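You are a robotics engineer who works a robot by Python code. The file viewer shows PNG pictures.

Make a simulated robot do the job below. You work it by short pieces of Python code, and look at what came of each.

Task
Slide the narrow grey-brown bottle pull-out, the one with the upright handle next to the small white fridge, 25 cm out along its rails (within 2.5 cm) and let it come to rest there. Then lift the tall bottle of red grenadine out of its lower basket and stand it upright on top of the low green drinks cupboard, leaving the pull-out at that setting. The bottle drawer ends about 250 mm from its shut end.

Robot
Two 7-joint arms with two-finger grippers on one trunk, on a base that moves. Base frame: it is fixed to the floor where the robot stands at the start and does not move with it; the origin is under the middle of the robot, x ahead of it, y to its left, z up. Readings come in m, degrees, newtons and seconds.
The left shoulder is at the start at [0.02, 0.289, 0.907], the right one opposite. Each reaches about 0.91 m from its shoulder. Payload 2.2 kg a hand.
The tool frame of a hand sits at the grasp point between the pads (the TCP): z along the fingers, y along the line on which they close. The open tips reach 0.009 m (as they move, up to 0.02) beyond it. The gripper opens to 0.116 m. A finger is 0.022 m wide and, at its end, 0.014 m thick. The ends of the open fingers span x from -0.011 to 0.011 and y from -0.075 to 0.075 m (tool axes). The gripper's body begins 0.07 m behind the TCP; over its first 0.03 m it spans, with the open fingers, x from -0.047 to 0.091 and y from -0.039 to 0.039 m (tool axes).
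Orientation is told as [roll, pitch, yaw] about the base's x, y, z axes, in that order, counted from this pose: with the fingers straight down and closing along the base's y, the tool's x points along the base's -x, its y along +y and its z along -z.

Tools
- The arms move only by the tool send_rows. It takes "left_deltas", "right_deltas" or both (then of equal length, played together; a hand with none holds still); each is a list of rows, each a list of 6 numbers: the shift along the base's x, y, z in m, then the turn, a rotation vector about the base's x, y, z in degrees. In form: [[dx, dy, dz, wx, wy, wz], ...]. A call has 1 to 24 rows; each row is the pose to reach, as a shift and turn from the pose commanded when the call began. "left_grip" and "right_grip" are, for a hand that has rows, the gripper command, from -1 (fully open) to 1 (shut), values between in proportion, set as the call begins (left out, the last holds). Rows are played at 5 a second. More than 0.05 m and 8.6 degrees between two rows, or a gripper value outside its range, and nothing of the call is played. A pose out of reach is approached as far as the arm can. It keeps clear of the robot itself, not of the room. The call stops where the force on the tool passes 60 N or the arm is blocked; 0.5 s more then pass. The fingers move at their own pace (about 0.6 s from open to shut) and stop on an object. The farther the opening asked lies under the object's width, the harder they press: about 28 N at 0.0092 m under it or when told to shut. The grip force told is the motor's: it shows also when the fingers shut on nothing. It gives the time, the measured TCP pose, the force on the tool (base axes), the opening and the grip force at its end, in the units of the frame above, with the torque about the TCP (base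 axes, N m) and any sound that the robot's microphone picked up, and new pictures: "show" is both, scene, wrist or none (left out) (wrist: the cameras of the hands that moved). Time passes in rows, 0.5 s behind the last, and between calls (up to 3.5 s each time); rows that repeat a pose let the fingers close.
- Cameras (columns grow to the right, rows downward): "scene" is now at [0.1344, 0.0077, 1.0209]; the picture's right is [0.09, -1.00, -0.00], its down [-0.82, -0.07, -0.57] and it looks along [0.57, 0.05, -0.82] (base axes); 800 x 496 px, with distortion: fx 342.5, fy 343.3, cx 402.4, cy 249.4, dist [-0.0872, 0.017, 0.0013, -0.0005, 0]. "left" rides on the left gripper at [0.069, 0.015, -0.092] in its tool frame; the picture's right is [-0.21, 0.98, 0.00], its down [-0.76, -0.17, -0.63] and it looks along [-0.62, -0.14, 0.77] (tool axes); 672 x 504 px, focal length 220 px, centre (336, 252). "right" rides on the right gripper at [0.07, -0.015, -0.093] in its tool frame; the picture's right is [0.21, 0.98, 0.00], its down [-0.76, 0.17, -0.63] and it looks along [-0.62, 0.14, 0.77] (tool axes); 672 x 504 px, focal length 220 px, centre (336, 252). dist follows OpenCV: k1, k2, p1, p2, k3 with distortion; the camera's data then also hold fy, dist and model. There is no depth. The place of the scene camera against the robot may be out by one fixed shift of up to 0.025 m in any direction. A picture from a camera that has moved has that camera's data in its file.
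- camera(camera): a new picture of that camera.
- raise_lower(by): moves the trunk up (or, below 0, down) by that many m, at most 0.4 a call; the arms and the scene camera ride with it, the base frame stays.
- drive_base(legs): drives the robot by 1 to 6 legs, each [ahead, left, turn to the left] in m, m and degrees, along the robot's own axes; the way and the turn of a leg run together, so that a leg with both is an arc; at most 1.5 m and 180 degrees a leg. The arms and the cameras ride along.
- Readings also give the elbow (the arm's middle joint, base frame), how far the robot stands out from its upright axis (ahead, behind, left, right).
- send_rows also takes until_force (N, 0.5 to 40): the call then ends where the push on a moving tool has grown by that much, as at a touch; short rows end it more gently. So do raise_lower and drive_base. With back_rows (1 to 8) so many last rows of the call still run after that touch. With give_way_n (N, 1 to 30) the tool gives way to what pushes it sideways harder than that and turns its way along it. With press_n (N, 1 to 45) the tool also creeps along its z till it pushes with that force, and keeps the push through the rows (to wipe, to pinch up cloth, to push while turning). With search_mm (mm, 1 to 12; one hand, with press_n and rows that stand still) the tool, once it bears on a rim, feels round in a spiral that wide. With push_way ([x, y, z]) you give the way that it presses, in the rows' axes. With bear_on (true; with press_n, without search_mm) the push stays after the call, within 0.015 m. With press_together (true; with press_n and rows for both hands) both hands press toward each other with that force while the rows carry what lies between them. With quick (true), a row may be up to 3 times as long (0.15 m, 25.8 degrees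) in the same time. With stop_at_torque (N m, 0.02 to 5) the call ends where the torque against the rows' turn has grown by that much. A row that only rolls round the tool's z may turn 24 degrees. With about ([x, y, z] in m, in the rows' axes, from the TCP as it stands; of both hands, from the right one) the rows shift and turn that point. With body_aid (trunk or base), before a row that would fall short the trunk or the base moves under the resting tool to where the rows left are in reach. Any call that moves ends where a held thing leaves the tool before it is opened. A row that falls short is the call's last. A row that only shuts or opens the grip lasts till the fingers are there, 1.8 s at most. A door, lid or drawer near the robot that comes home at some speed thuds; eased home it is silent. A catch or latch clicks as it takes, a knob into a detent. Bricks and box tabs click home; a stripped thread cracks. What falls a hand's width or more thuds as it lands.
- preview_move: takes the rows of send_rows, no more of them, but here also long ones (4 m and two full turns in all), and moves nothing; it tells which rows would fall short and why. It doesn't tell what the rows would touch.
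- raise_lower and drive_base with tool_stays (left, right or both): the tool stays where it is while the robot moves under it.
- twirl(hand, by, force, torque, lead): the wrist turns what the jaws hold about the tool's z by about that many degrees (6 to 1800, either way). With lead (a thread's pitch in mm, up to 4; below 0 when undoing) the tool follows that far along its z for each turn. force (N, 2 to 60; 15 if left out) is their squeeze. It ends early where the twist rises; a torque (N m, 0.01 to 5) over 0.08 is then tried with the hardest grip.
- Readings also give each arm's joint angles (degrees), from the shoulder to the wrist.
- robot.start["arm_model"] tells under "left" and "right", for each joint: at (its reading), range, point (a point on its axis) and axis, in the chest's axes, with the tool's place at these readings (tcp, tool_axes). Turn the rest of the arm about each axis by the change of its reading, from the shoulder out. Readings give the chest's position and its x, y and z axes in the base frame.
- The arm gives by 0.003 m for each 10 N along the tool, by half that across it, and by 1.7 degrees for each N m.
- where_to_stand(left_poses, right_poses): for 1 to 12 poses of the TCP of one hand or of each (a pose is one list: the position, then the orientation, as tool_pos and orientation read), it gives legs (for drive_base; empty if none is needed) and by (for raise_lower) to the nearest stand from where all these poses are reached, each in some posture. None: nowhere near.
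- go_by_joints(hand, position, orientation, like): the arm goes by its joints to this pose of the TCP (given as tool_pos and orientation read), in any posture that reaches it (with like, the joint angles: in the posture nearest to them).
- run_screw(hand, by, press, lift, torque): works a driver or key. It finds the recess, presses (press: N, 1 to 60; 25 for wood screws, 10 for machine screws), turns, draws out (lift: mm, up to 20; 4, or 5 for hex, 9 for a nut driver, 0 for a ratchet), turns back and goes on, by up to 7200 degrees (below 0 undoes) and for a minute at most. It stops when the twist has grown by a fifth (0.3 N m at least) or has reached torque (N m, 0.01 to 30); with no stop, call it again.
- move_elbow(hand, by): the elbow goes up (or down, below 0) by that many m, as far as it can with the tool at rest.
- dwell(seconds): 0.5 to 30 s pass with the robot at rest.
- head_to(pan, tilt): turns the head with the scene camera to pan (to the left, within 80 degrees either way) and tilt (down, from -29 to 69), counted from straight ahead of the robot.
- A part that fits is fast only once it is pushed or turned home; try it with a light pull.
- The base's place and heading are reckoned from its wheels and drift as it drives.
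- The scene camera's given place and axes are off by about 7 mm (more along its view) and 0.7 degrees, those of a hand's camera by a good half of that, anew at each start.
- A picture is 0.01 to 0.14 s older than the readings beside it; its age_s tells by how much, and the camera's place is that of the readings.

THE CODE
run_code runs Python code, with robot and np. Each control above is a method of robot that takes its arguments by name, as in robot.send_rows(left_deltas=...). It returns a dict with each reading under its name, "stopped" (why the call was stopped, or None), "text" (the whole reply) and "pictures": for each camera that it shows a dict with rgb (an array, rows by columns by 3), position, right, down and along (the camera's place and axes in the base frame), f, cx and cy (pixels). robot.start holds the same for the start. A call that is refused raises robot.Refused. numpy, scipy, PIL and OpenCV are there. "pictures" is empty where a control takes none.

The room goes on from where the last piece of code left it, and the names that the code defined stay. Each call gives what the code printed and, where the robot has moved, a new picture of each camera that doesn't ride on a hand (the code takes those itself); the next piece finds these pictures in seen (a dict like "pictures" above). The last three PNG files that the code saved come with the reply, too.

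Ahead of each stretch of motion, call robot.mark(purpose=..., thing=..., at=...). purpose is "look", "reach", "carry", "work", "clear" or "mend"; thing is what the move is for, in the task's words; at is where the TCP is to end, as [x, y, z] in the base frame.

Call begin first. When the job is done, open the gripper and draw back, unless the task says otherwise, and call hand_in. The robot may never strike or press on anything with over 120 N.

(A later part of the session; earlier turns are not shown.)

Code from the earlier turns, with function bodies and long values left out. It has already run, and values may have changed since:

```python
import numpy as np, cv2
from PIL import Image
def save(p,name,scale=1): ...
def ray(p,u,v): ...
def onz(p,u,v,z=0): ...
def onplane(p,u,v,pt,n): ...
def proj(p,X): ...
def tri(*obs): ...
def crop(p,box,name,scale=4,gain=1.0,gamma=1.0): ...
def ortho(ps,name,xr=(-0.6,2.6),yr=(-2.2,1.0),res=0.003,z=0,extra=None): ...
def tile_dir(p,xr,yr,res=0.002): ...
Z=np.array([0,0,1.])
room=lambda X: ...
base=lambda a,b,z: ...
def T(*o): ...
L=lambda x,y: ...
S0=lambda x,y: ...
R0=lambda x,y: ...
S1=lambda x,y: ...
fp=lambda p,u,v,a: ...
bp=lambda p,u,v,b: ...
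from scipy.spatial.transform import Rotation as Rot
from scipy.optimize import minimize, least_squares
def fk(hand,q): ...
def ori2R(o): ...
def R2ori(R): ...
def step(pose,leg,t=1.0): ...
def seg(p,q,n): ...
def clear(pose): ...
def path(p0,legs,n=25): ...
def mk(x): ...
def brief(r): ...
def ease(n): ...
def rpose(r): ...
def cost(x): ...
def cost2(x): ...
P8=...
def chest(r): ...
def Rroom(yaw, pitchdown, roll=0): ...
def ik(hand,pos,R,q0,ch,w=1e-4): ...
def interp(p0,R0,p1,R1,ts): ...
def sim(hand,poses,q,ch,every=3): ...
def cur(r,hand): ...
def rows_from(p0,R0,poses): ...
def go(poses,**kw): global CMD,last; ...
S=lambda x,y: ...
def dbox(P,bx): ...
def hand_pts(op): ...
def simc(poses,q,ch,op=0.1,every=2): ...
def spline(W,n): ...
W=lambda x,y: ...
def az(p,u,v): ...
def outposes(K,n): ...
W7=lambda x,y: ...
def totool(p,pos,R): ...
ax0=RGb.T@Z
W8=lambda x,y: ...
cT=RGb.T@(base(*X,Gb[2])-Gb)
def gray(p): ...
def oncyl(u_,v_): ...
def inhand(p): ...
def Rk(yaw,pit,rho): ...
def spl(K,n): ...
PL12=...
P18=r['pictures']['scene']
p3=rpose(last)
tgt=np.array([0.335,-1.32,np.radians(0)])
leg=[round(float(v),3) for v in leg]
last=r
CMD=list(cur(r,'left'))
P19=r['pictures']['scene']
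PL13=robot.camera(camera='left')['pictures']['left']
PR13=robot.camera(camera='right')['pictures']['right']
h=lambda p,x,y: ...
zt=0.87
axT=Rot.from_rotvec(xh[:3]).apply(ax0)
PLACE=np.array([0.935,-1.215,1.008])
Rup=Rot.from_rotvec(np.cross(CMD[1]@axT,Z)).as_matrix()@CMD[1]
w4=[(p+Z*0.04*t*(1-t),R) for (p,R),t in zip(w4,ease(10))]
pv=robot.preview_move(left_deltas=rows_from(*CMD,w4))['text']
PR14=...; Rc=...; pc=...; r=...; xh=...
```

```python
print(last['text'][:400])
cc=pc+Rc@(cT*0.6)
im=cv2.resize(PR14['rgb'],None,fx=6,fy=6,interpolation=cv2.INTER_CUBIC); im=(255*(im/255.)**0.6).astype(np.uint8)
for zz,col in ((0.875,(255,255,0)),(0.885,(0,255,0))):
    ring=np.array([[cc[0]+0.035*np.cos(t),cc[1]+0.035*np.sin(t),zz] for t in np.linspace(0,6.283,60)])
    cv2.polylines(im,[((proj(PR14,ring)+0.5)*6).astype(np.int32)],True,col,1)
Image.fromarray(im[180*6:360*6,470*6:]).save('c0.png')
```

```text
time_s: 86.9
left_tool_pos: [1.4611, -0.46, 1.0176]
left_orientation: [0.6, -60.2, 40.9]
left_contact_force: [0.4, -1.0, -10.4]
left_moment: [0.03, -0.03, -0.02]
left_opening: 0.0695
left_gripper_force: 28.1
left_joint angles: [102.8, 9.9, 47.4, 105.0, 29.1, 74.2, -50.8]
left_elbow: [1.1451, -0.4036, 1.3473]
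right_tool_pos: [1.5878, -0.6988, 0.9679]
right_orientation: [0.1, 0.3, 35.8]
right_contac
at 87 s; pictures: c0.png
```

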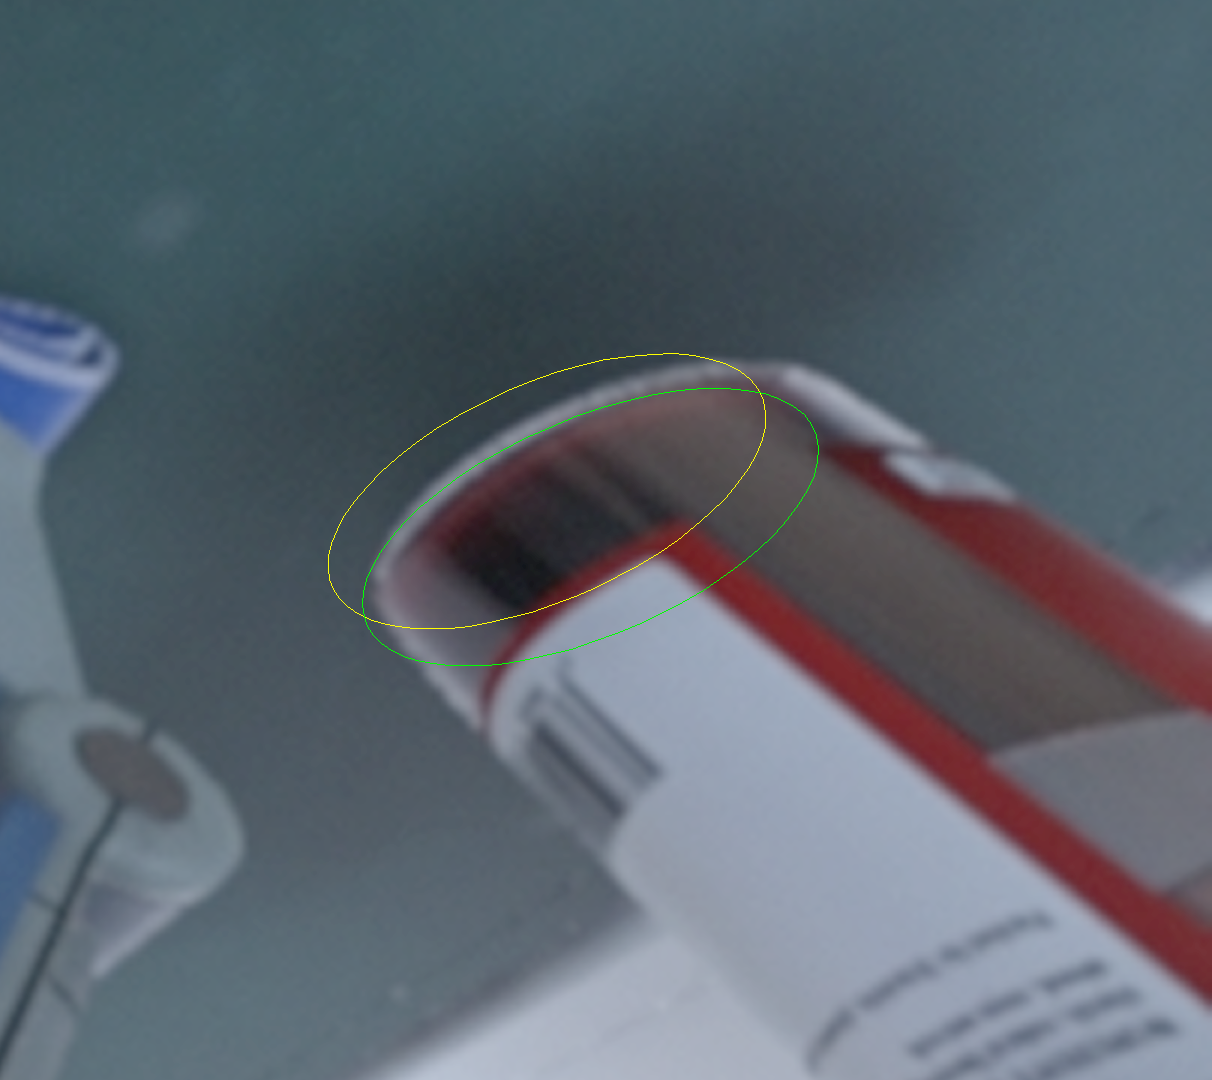

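```python
r=go(interp(*CMD,CMD[0]-0.012*Z,CMD[1],np.linspace(0,1,13)[1:]),until_force=9,show='both')
PL15=r['pictures']['left']; xh=inhand(PL15); pc,Rc=cur(r,'left'); print('axis',room(Rc@Rot.from_rotvec(xh[:3]).apply(ax0)))
PR15=robot.camera(camera='right')['pictures']['right']; crop(PR15,(470,180,672,360),'c0.png',6,gamma=0.6)
```

```text
stopped stopped in row 5 (left hand): the force on the tool changed by as much as was asked; the commanded pose now lies on the row's line, as far along as the tool got | tcp [ 0.9349 -1.2133  1.0176] [0.5, -60.2, 41.1] F [ 0.5  0.9 -3.6] M [0.0, -0.04, -0.02] open 0.0695 28.0 
  q [102.8, 9.8, 47.3, 105.0, 29.0, 74.1, -50.6] elb [ 0.7082 -0.9862  1.3473] chest z 1.2854 right [ 0.9023 -1.4816  0.968 ]
  * stopped in row 5 (left hand) the force on the tool changed by as much as was asked; the commanded pose now lies on the row's line, as far along as the tool got
in hand rot [-0.16  3.66 -0.13] shift [ 0.0005  0.     -0.0005] res 0.08 80
axis [-0.0006 -0.001   1.    ]
at 88 s; pictures: scene, c0.png
```

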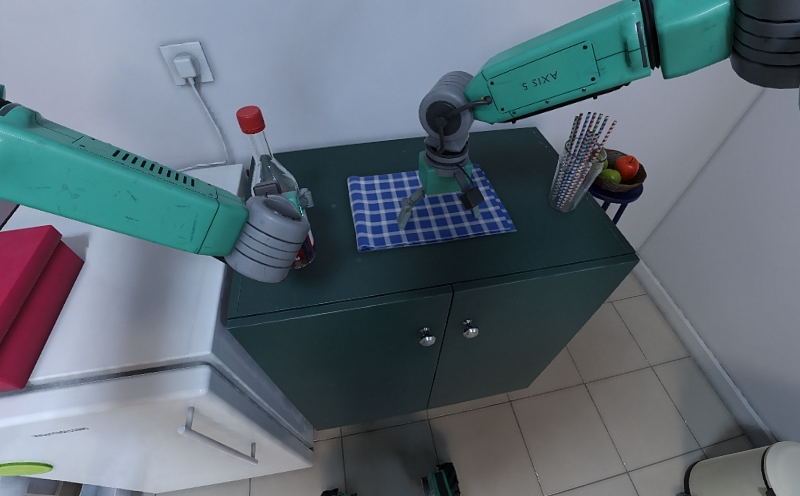

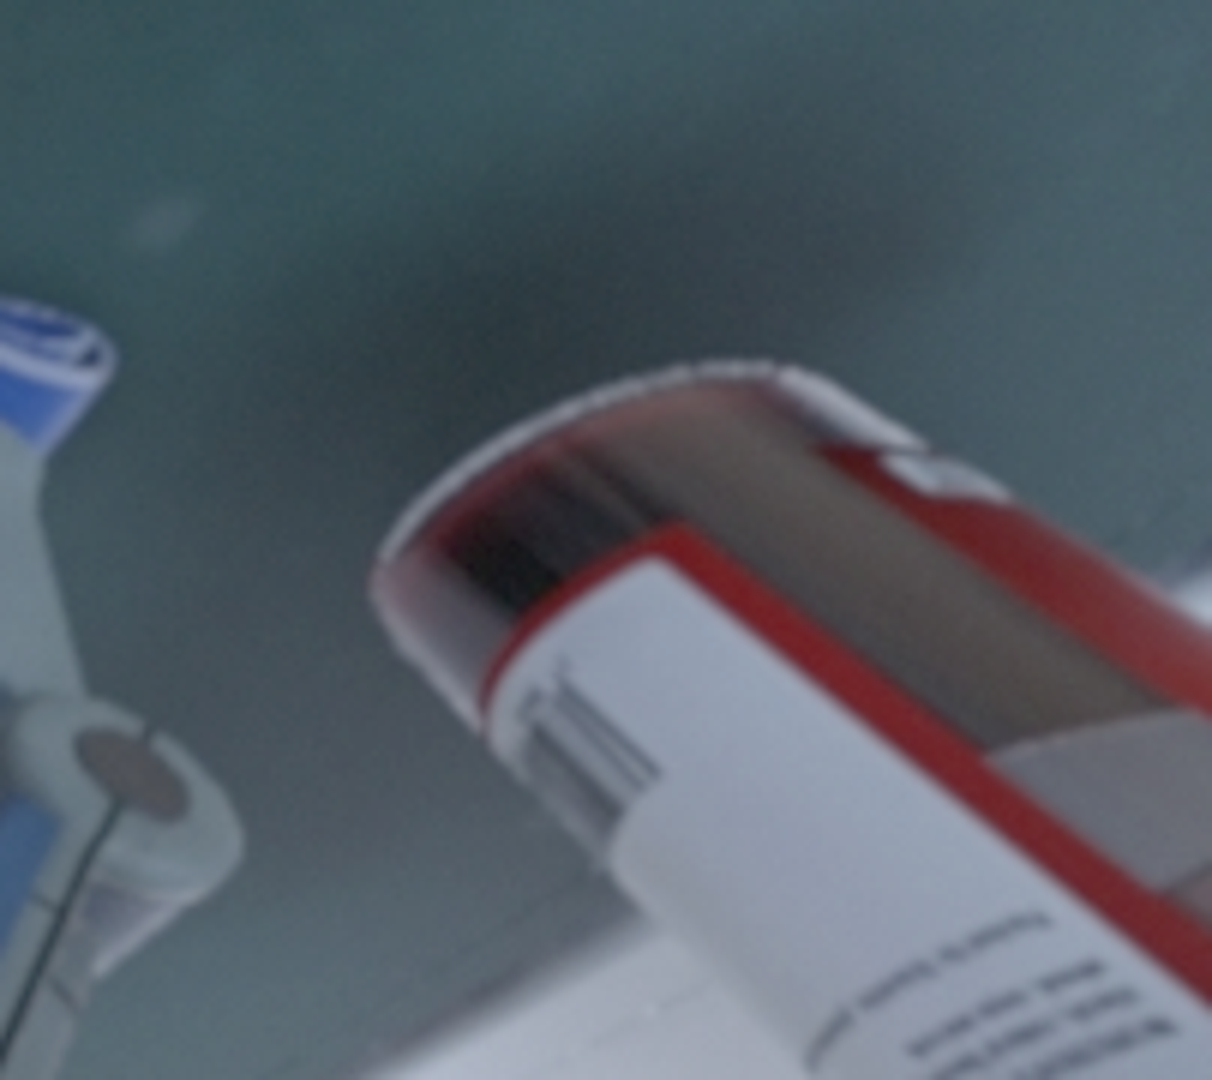

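```python
ud=CMD[1][:,2]*[1,1,0]; ud/=np.linalg.norm(ud); back=CMD[0]-0.16*ud+0.05*Z
print(robot.preview_move(left_deltas=rows_from(*CMD,interp(*CMD,back,CMD[1],ease(8))))['text'])
robot.mark(purpose='clear',thing='tall bottle of red grenadine',at=[float(x) for x in back])
r=go([tuple(CMD)],left_grip=-1.0)
if r['left_opening']>0.1:
    r=go(interp(*CMD,back,CMD[1],ease(8)),show='both')
    P21=r['pictures']['scene']; save(P21,'s.png',2); crop(r['pictures']['left'],(0,0,672,504),'l.png',2,gamma=0.8)
```

```text
every row is in reach
stopped None | tcp [ 0.9349 -1.2133  1.0181] [0.6, -60.3, 41.1] F [-0.4  0.   0.6] M [0.03, 0.03, 0.02] open 0.1142 0.1 
  q [102.8, 9.9, 47.3, 105.0, 29.1, 74.0, -50.7] elb [ 0.7097 -0.984   1.348 ] chest z 1.2854 right [ 0.9019 -1.4822  0.9677]
  * left_mean force [0.32, 0.23, -1.56]
  * right_mean force [-0.05, 0.18, -0.12]
stopped None | tcp [ 0.7759 -1.2311  1.0693] [0.6, -60.3, 41.1] F [-0.1  0.8 -0.4] M [-0.01, -0.04, 0.0] open 0.1142 0.0 
  q [107.3, 6.6, 54.2, 131.6, 37.0, 98.2, -39.8] elb [ 0.7034 -1.0105  1.3792] chest z 1.2862 right [ 0.9018 -1.4824  0.9679]
at 92 s; pictures: scene, s.png, l.png
```

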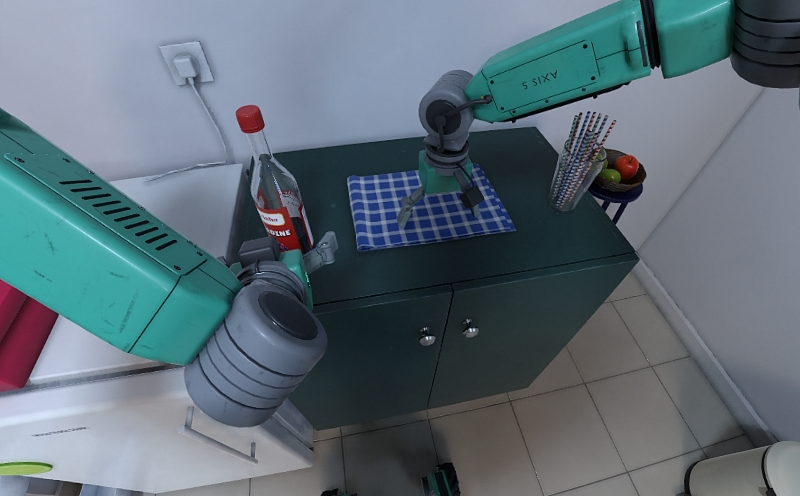

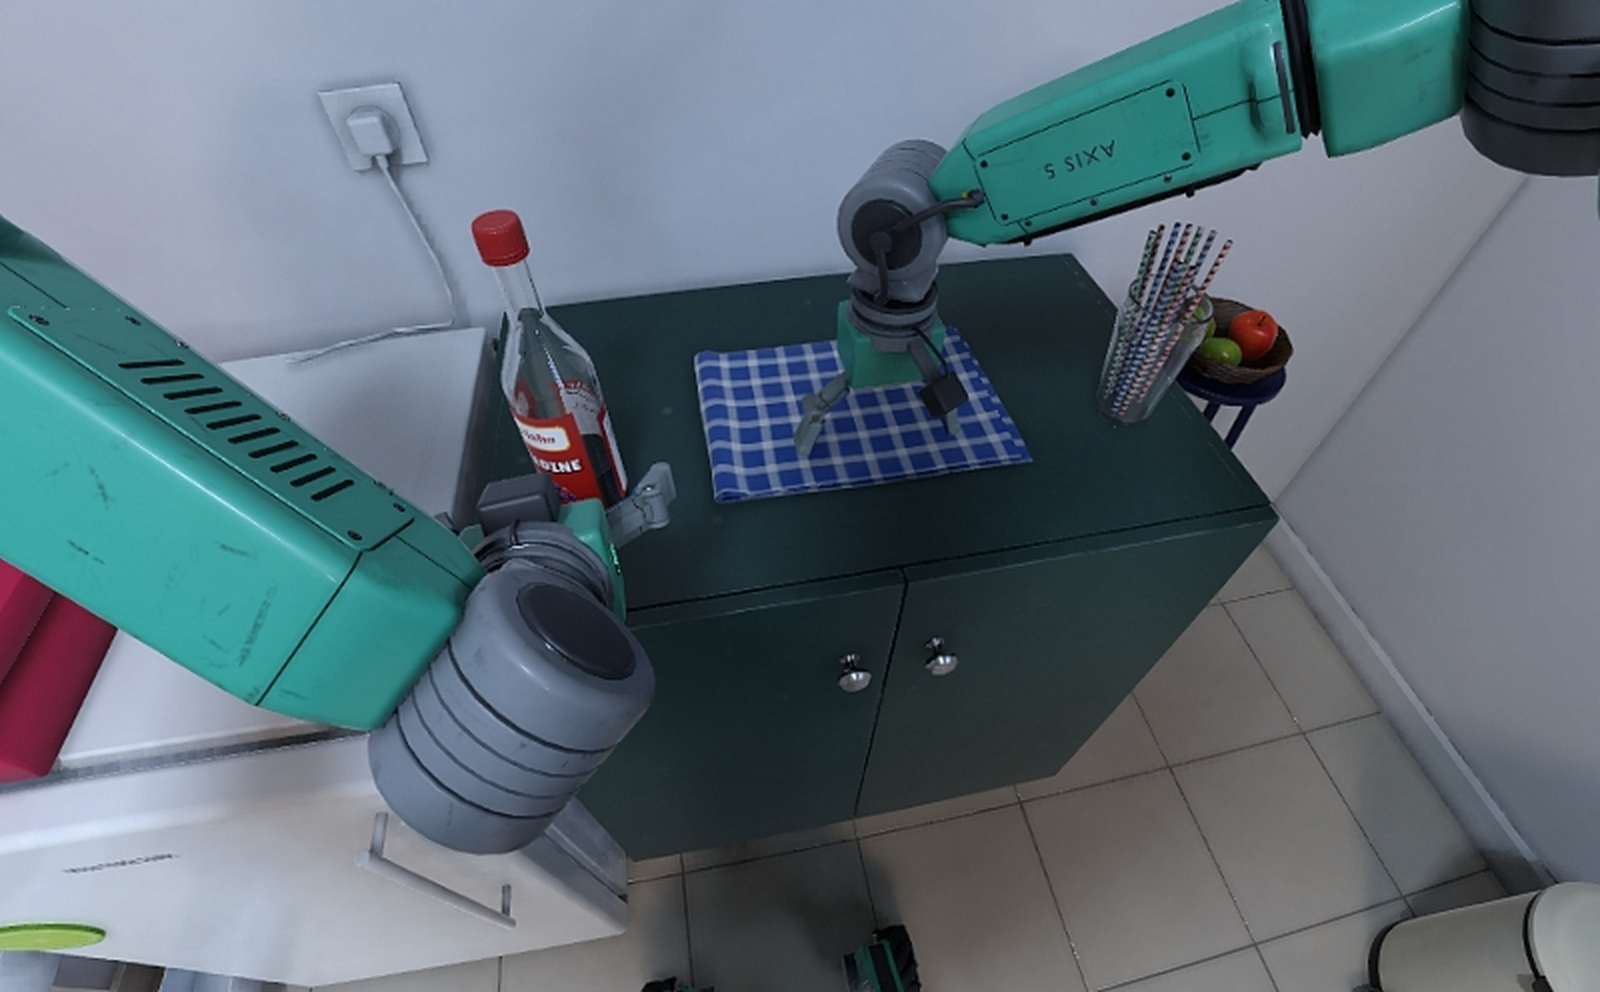

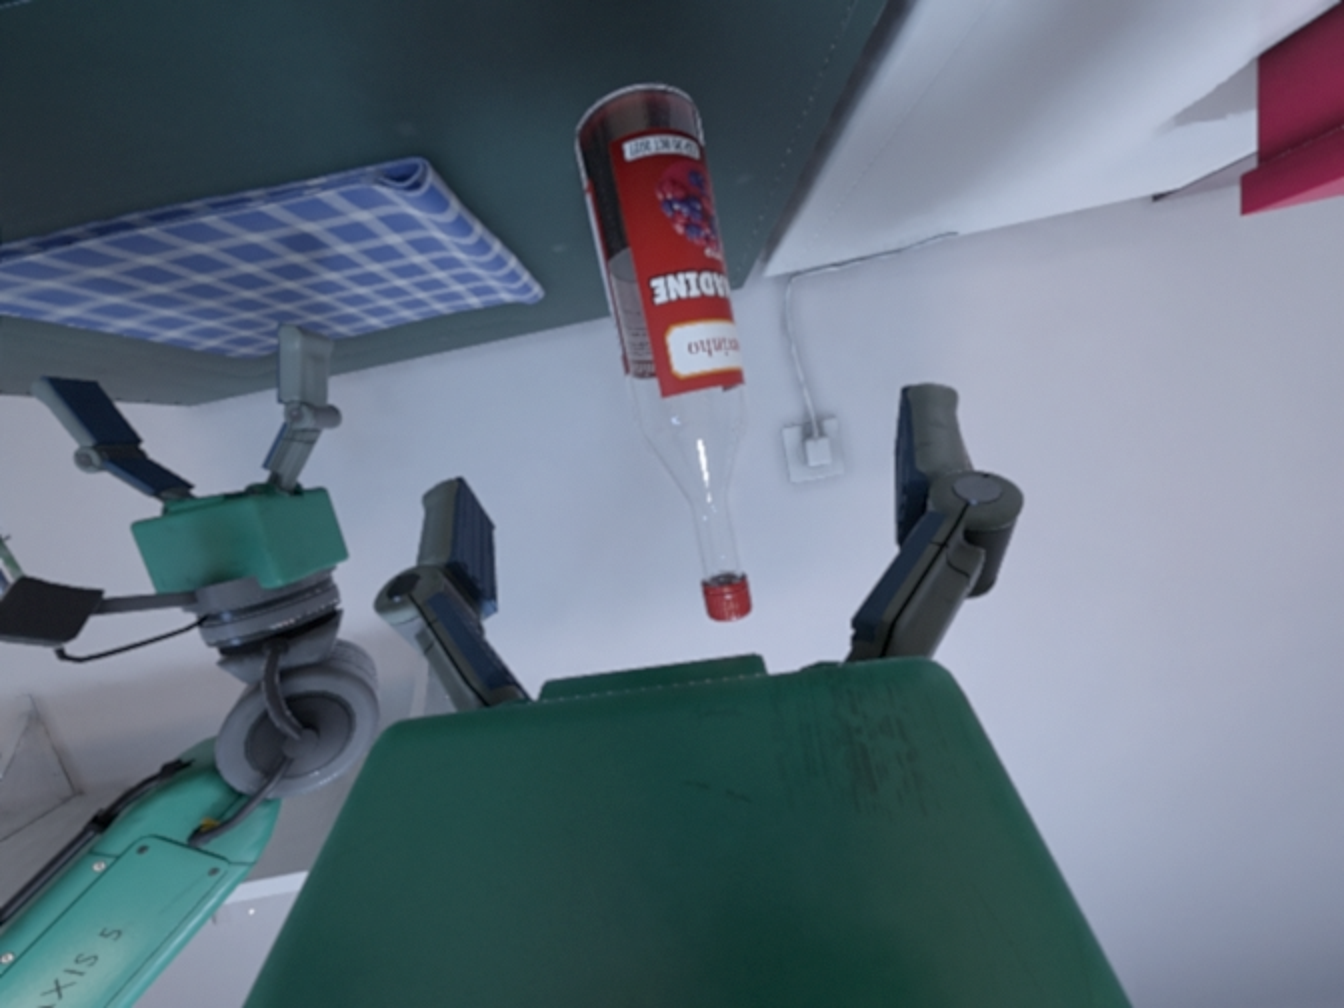

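Request:
hand_in()

```text
Handed in.
```

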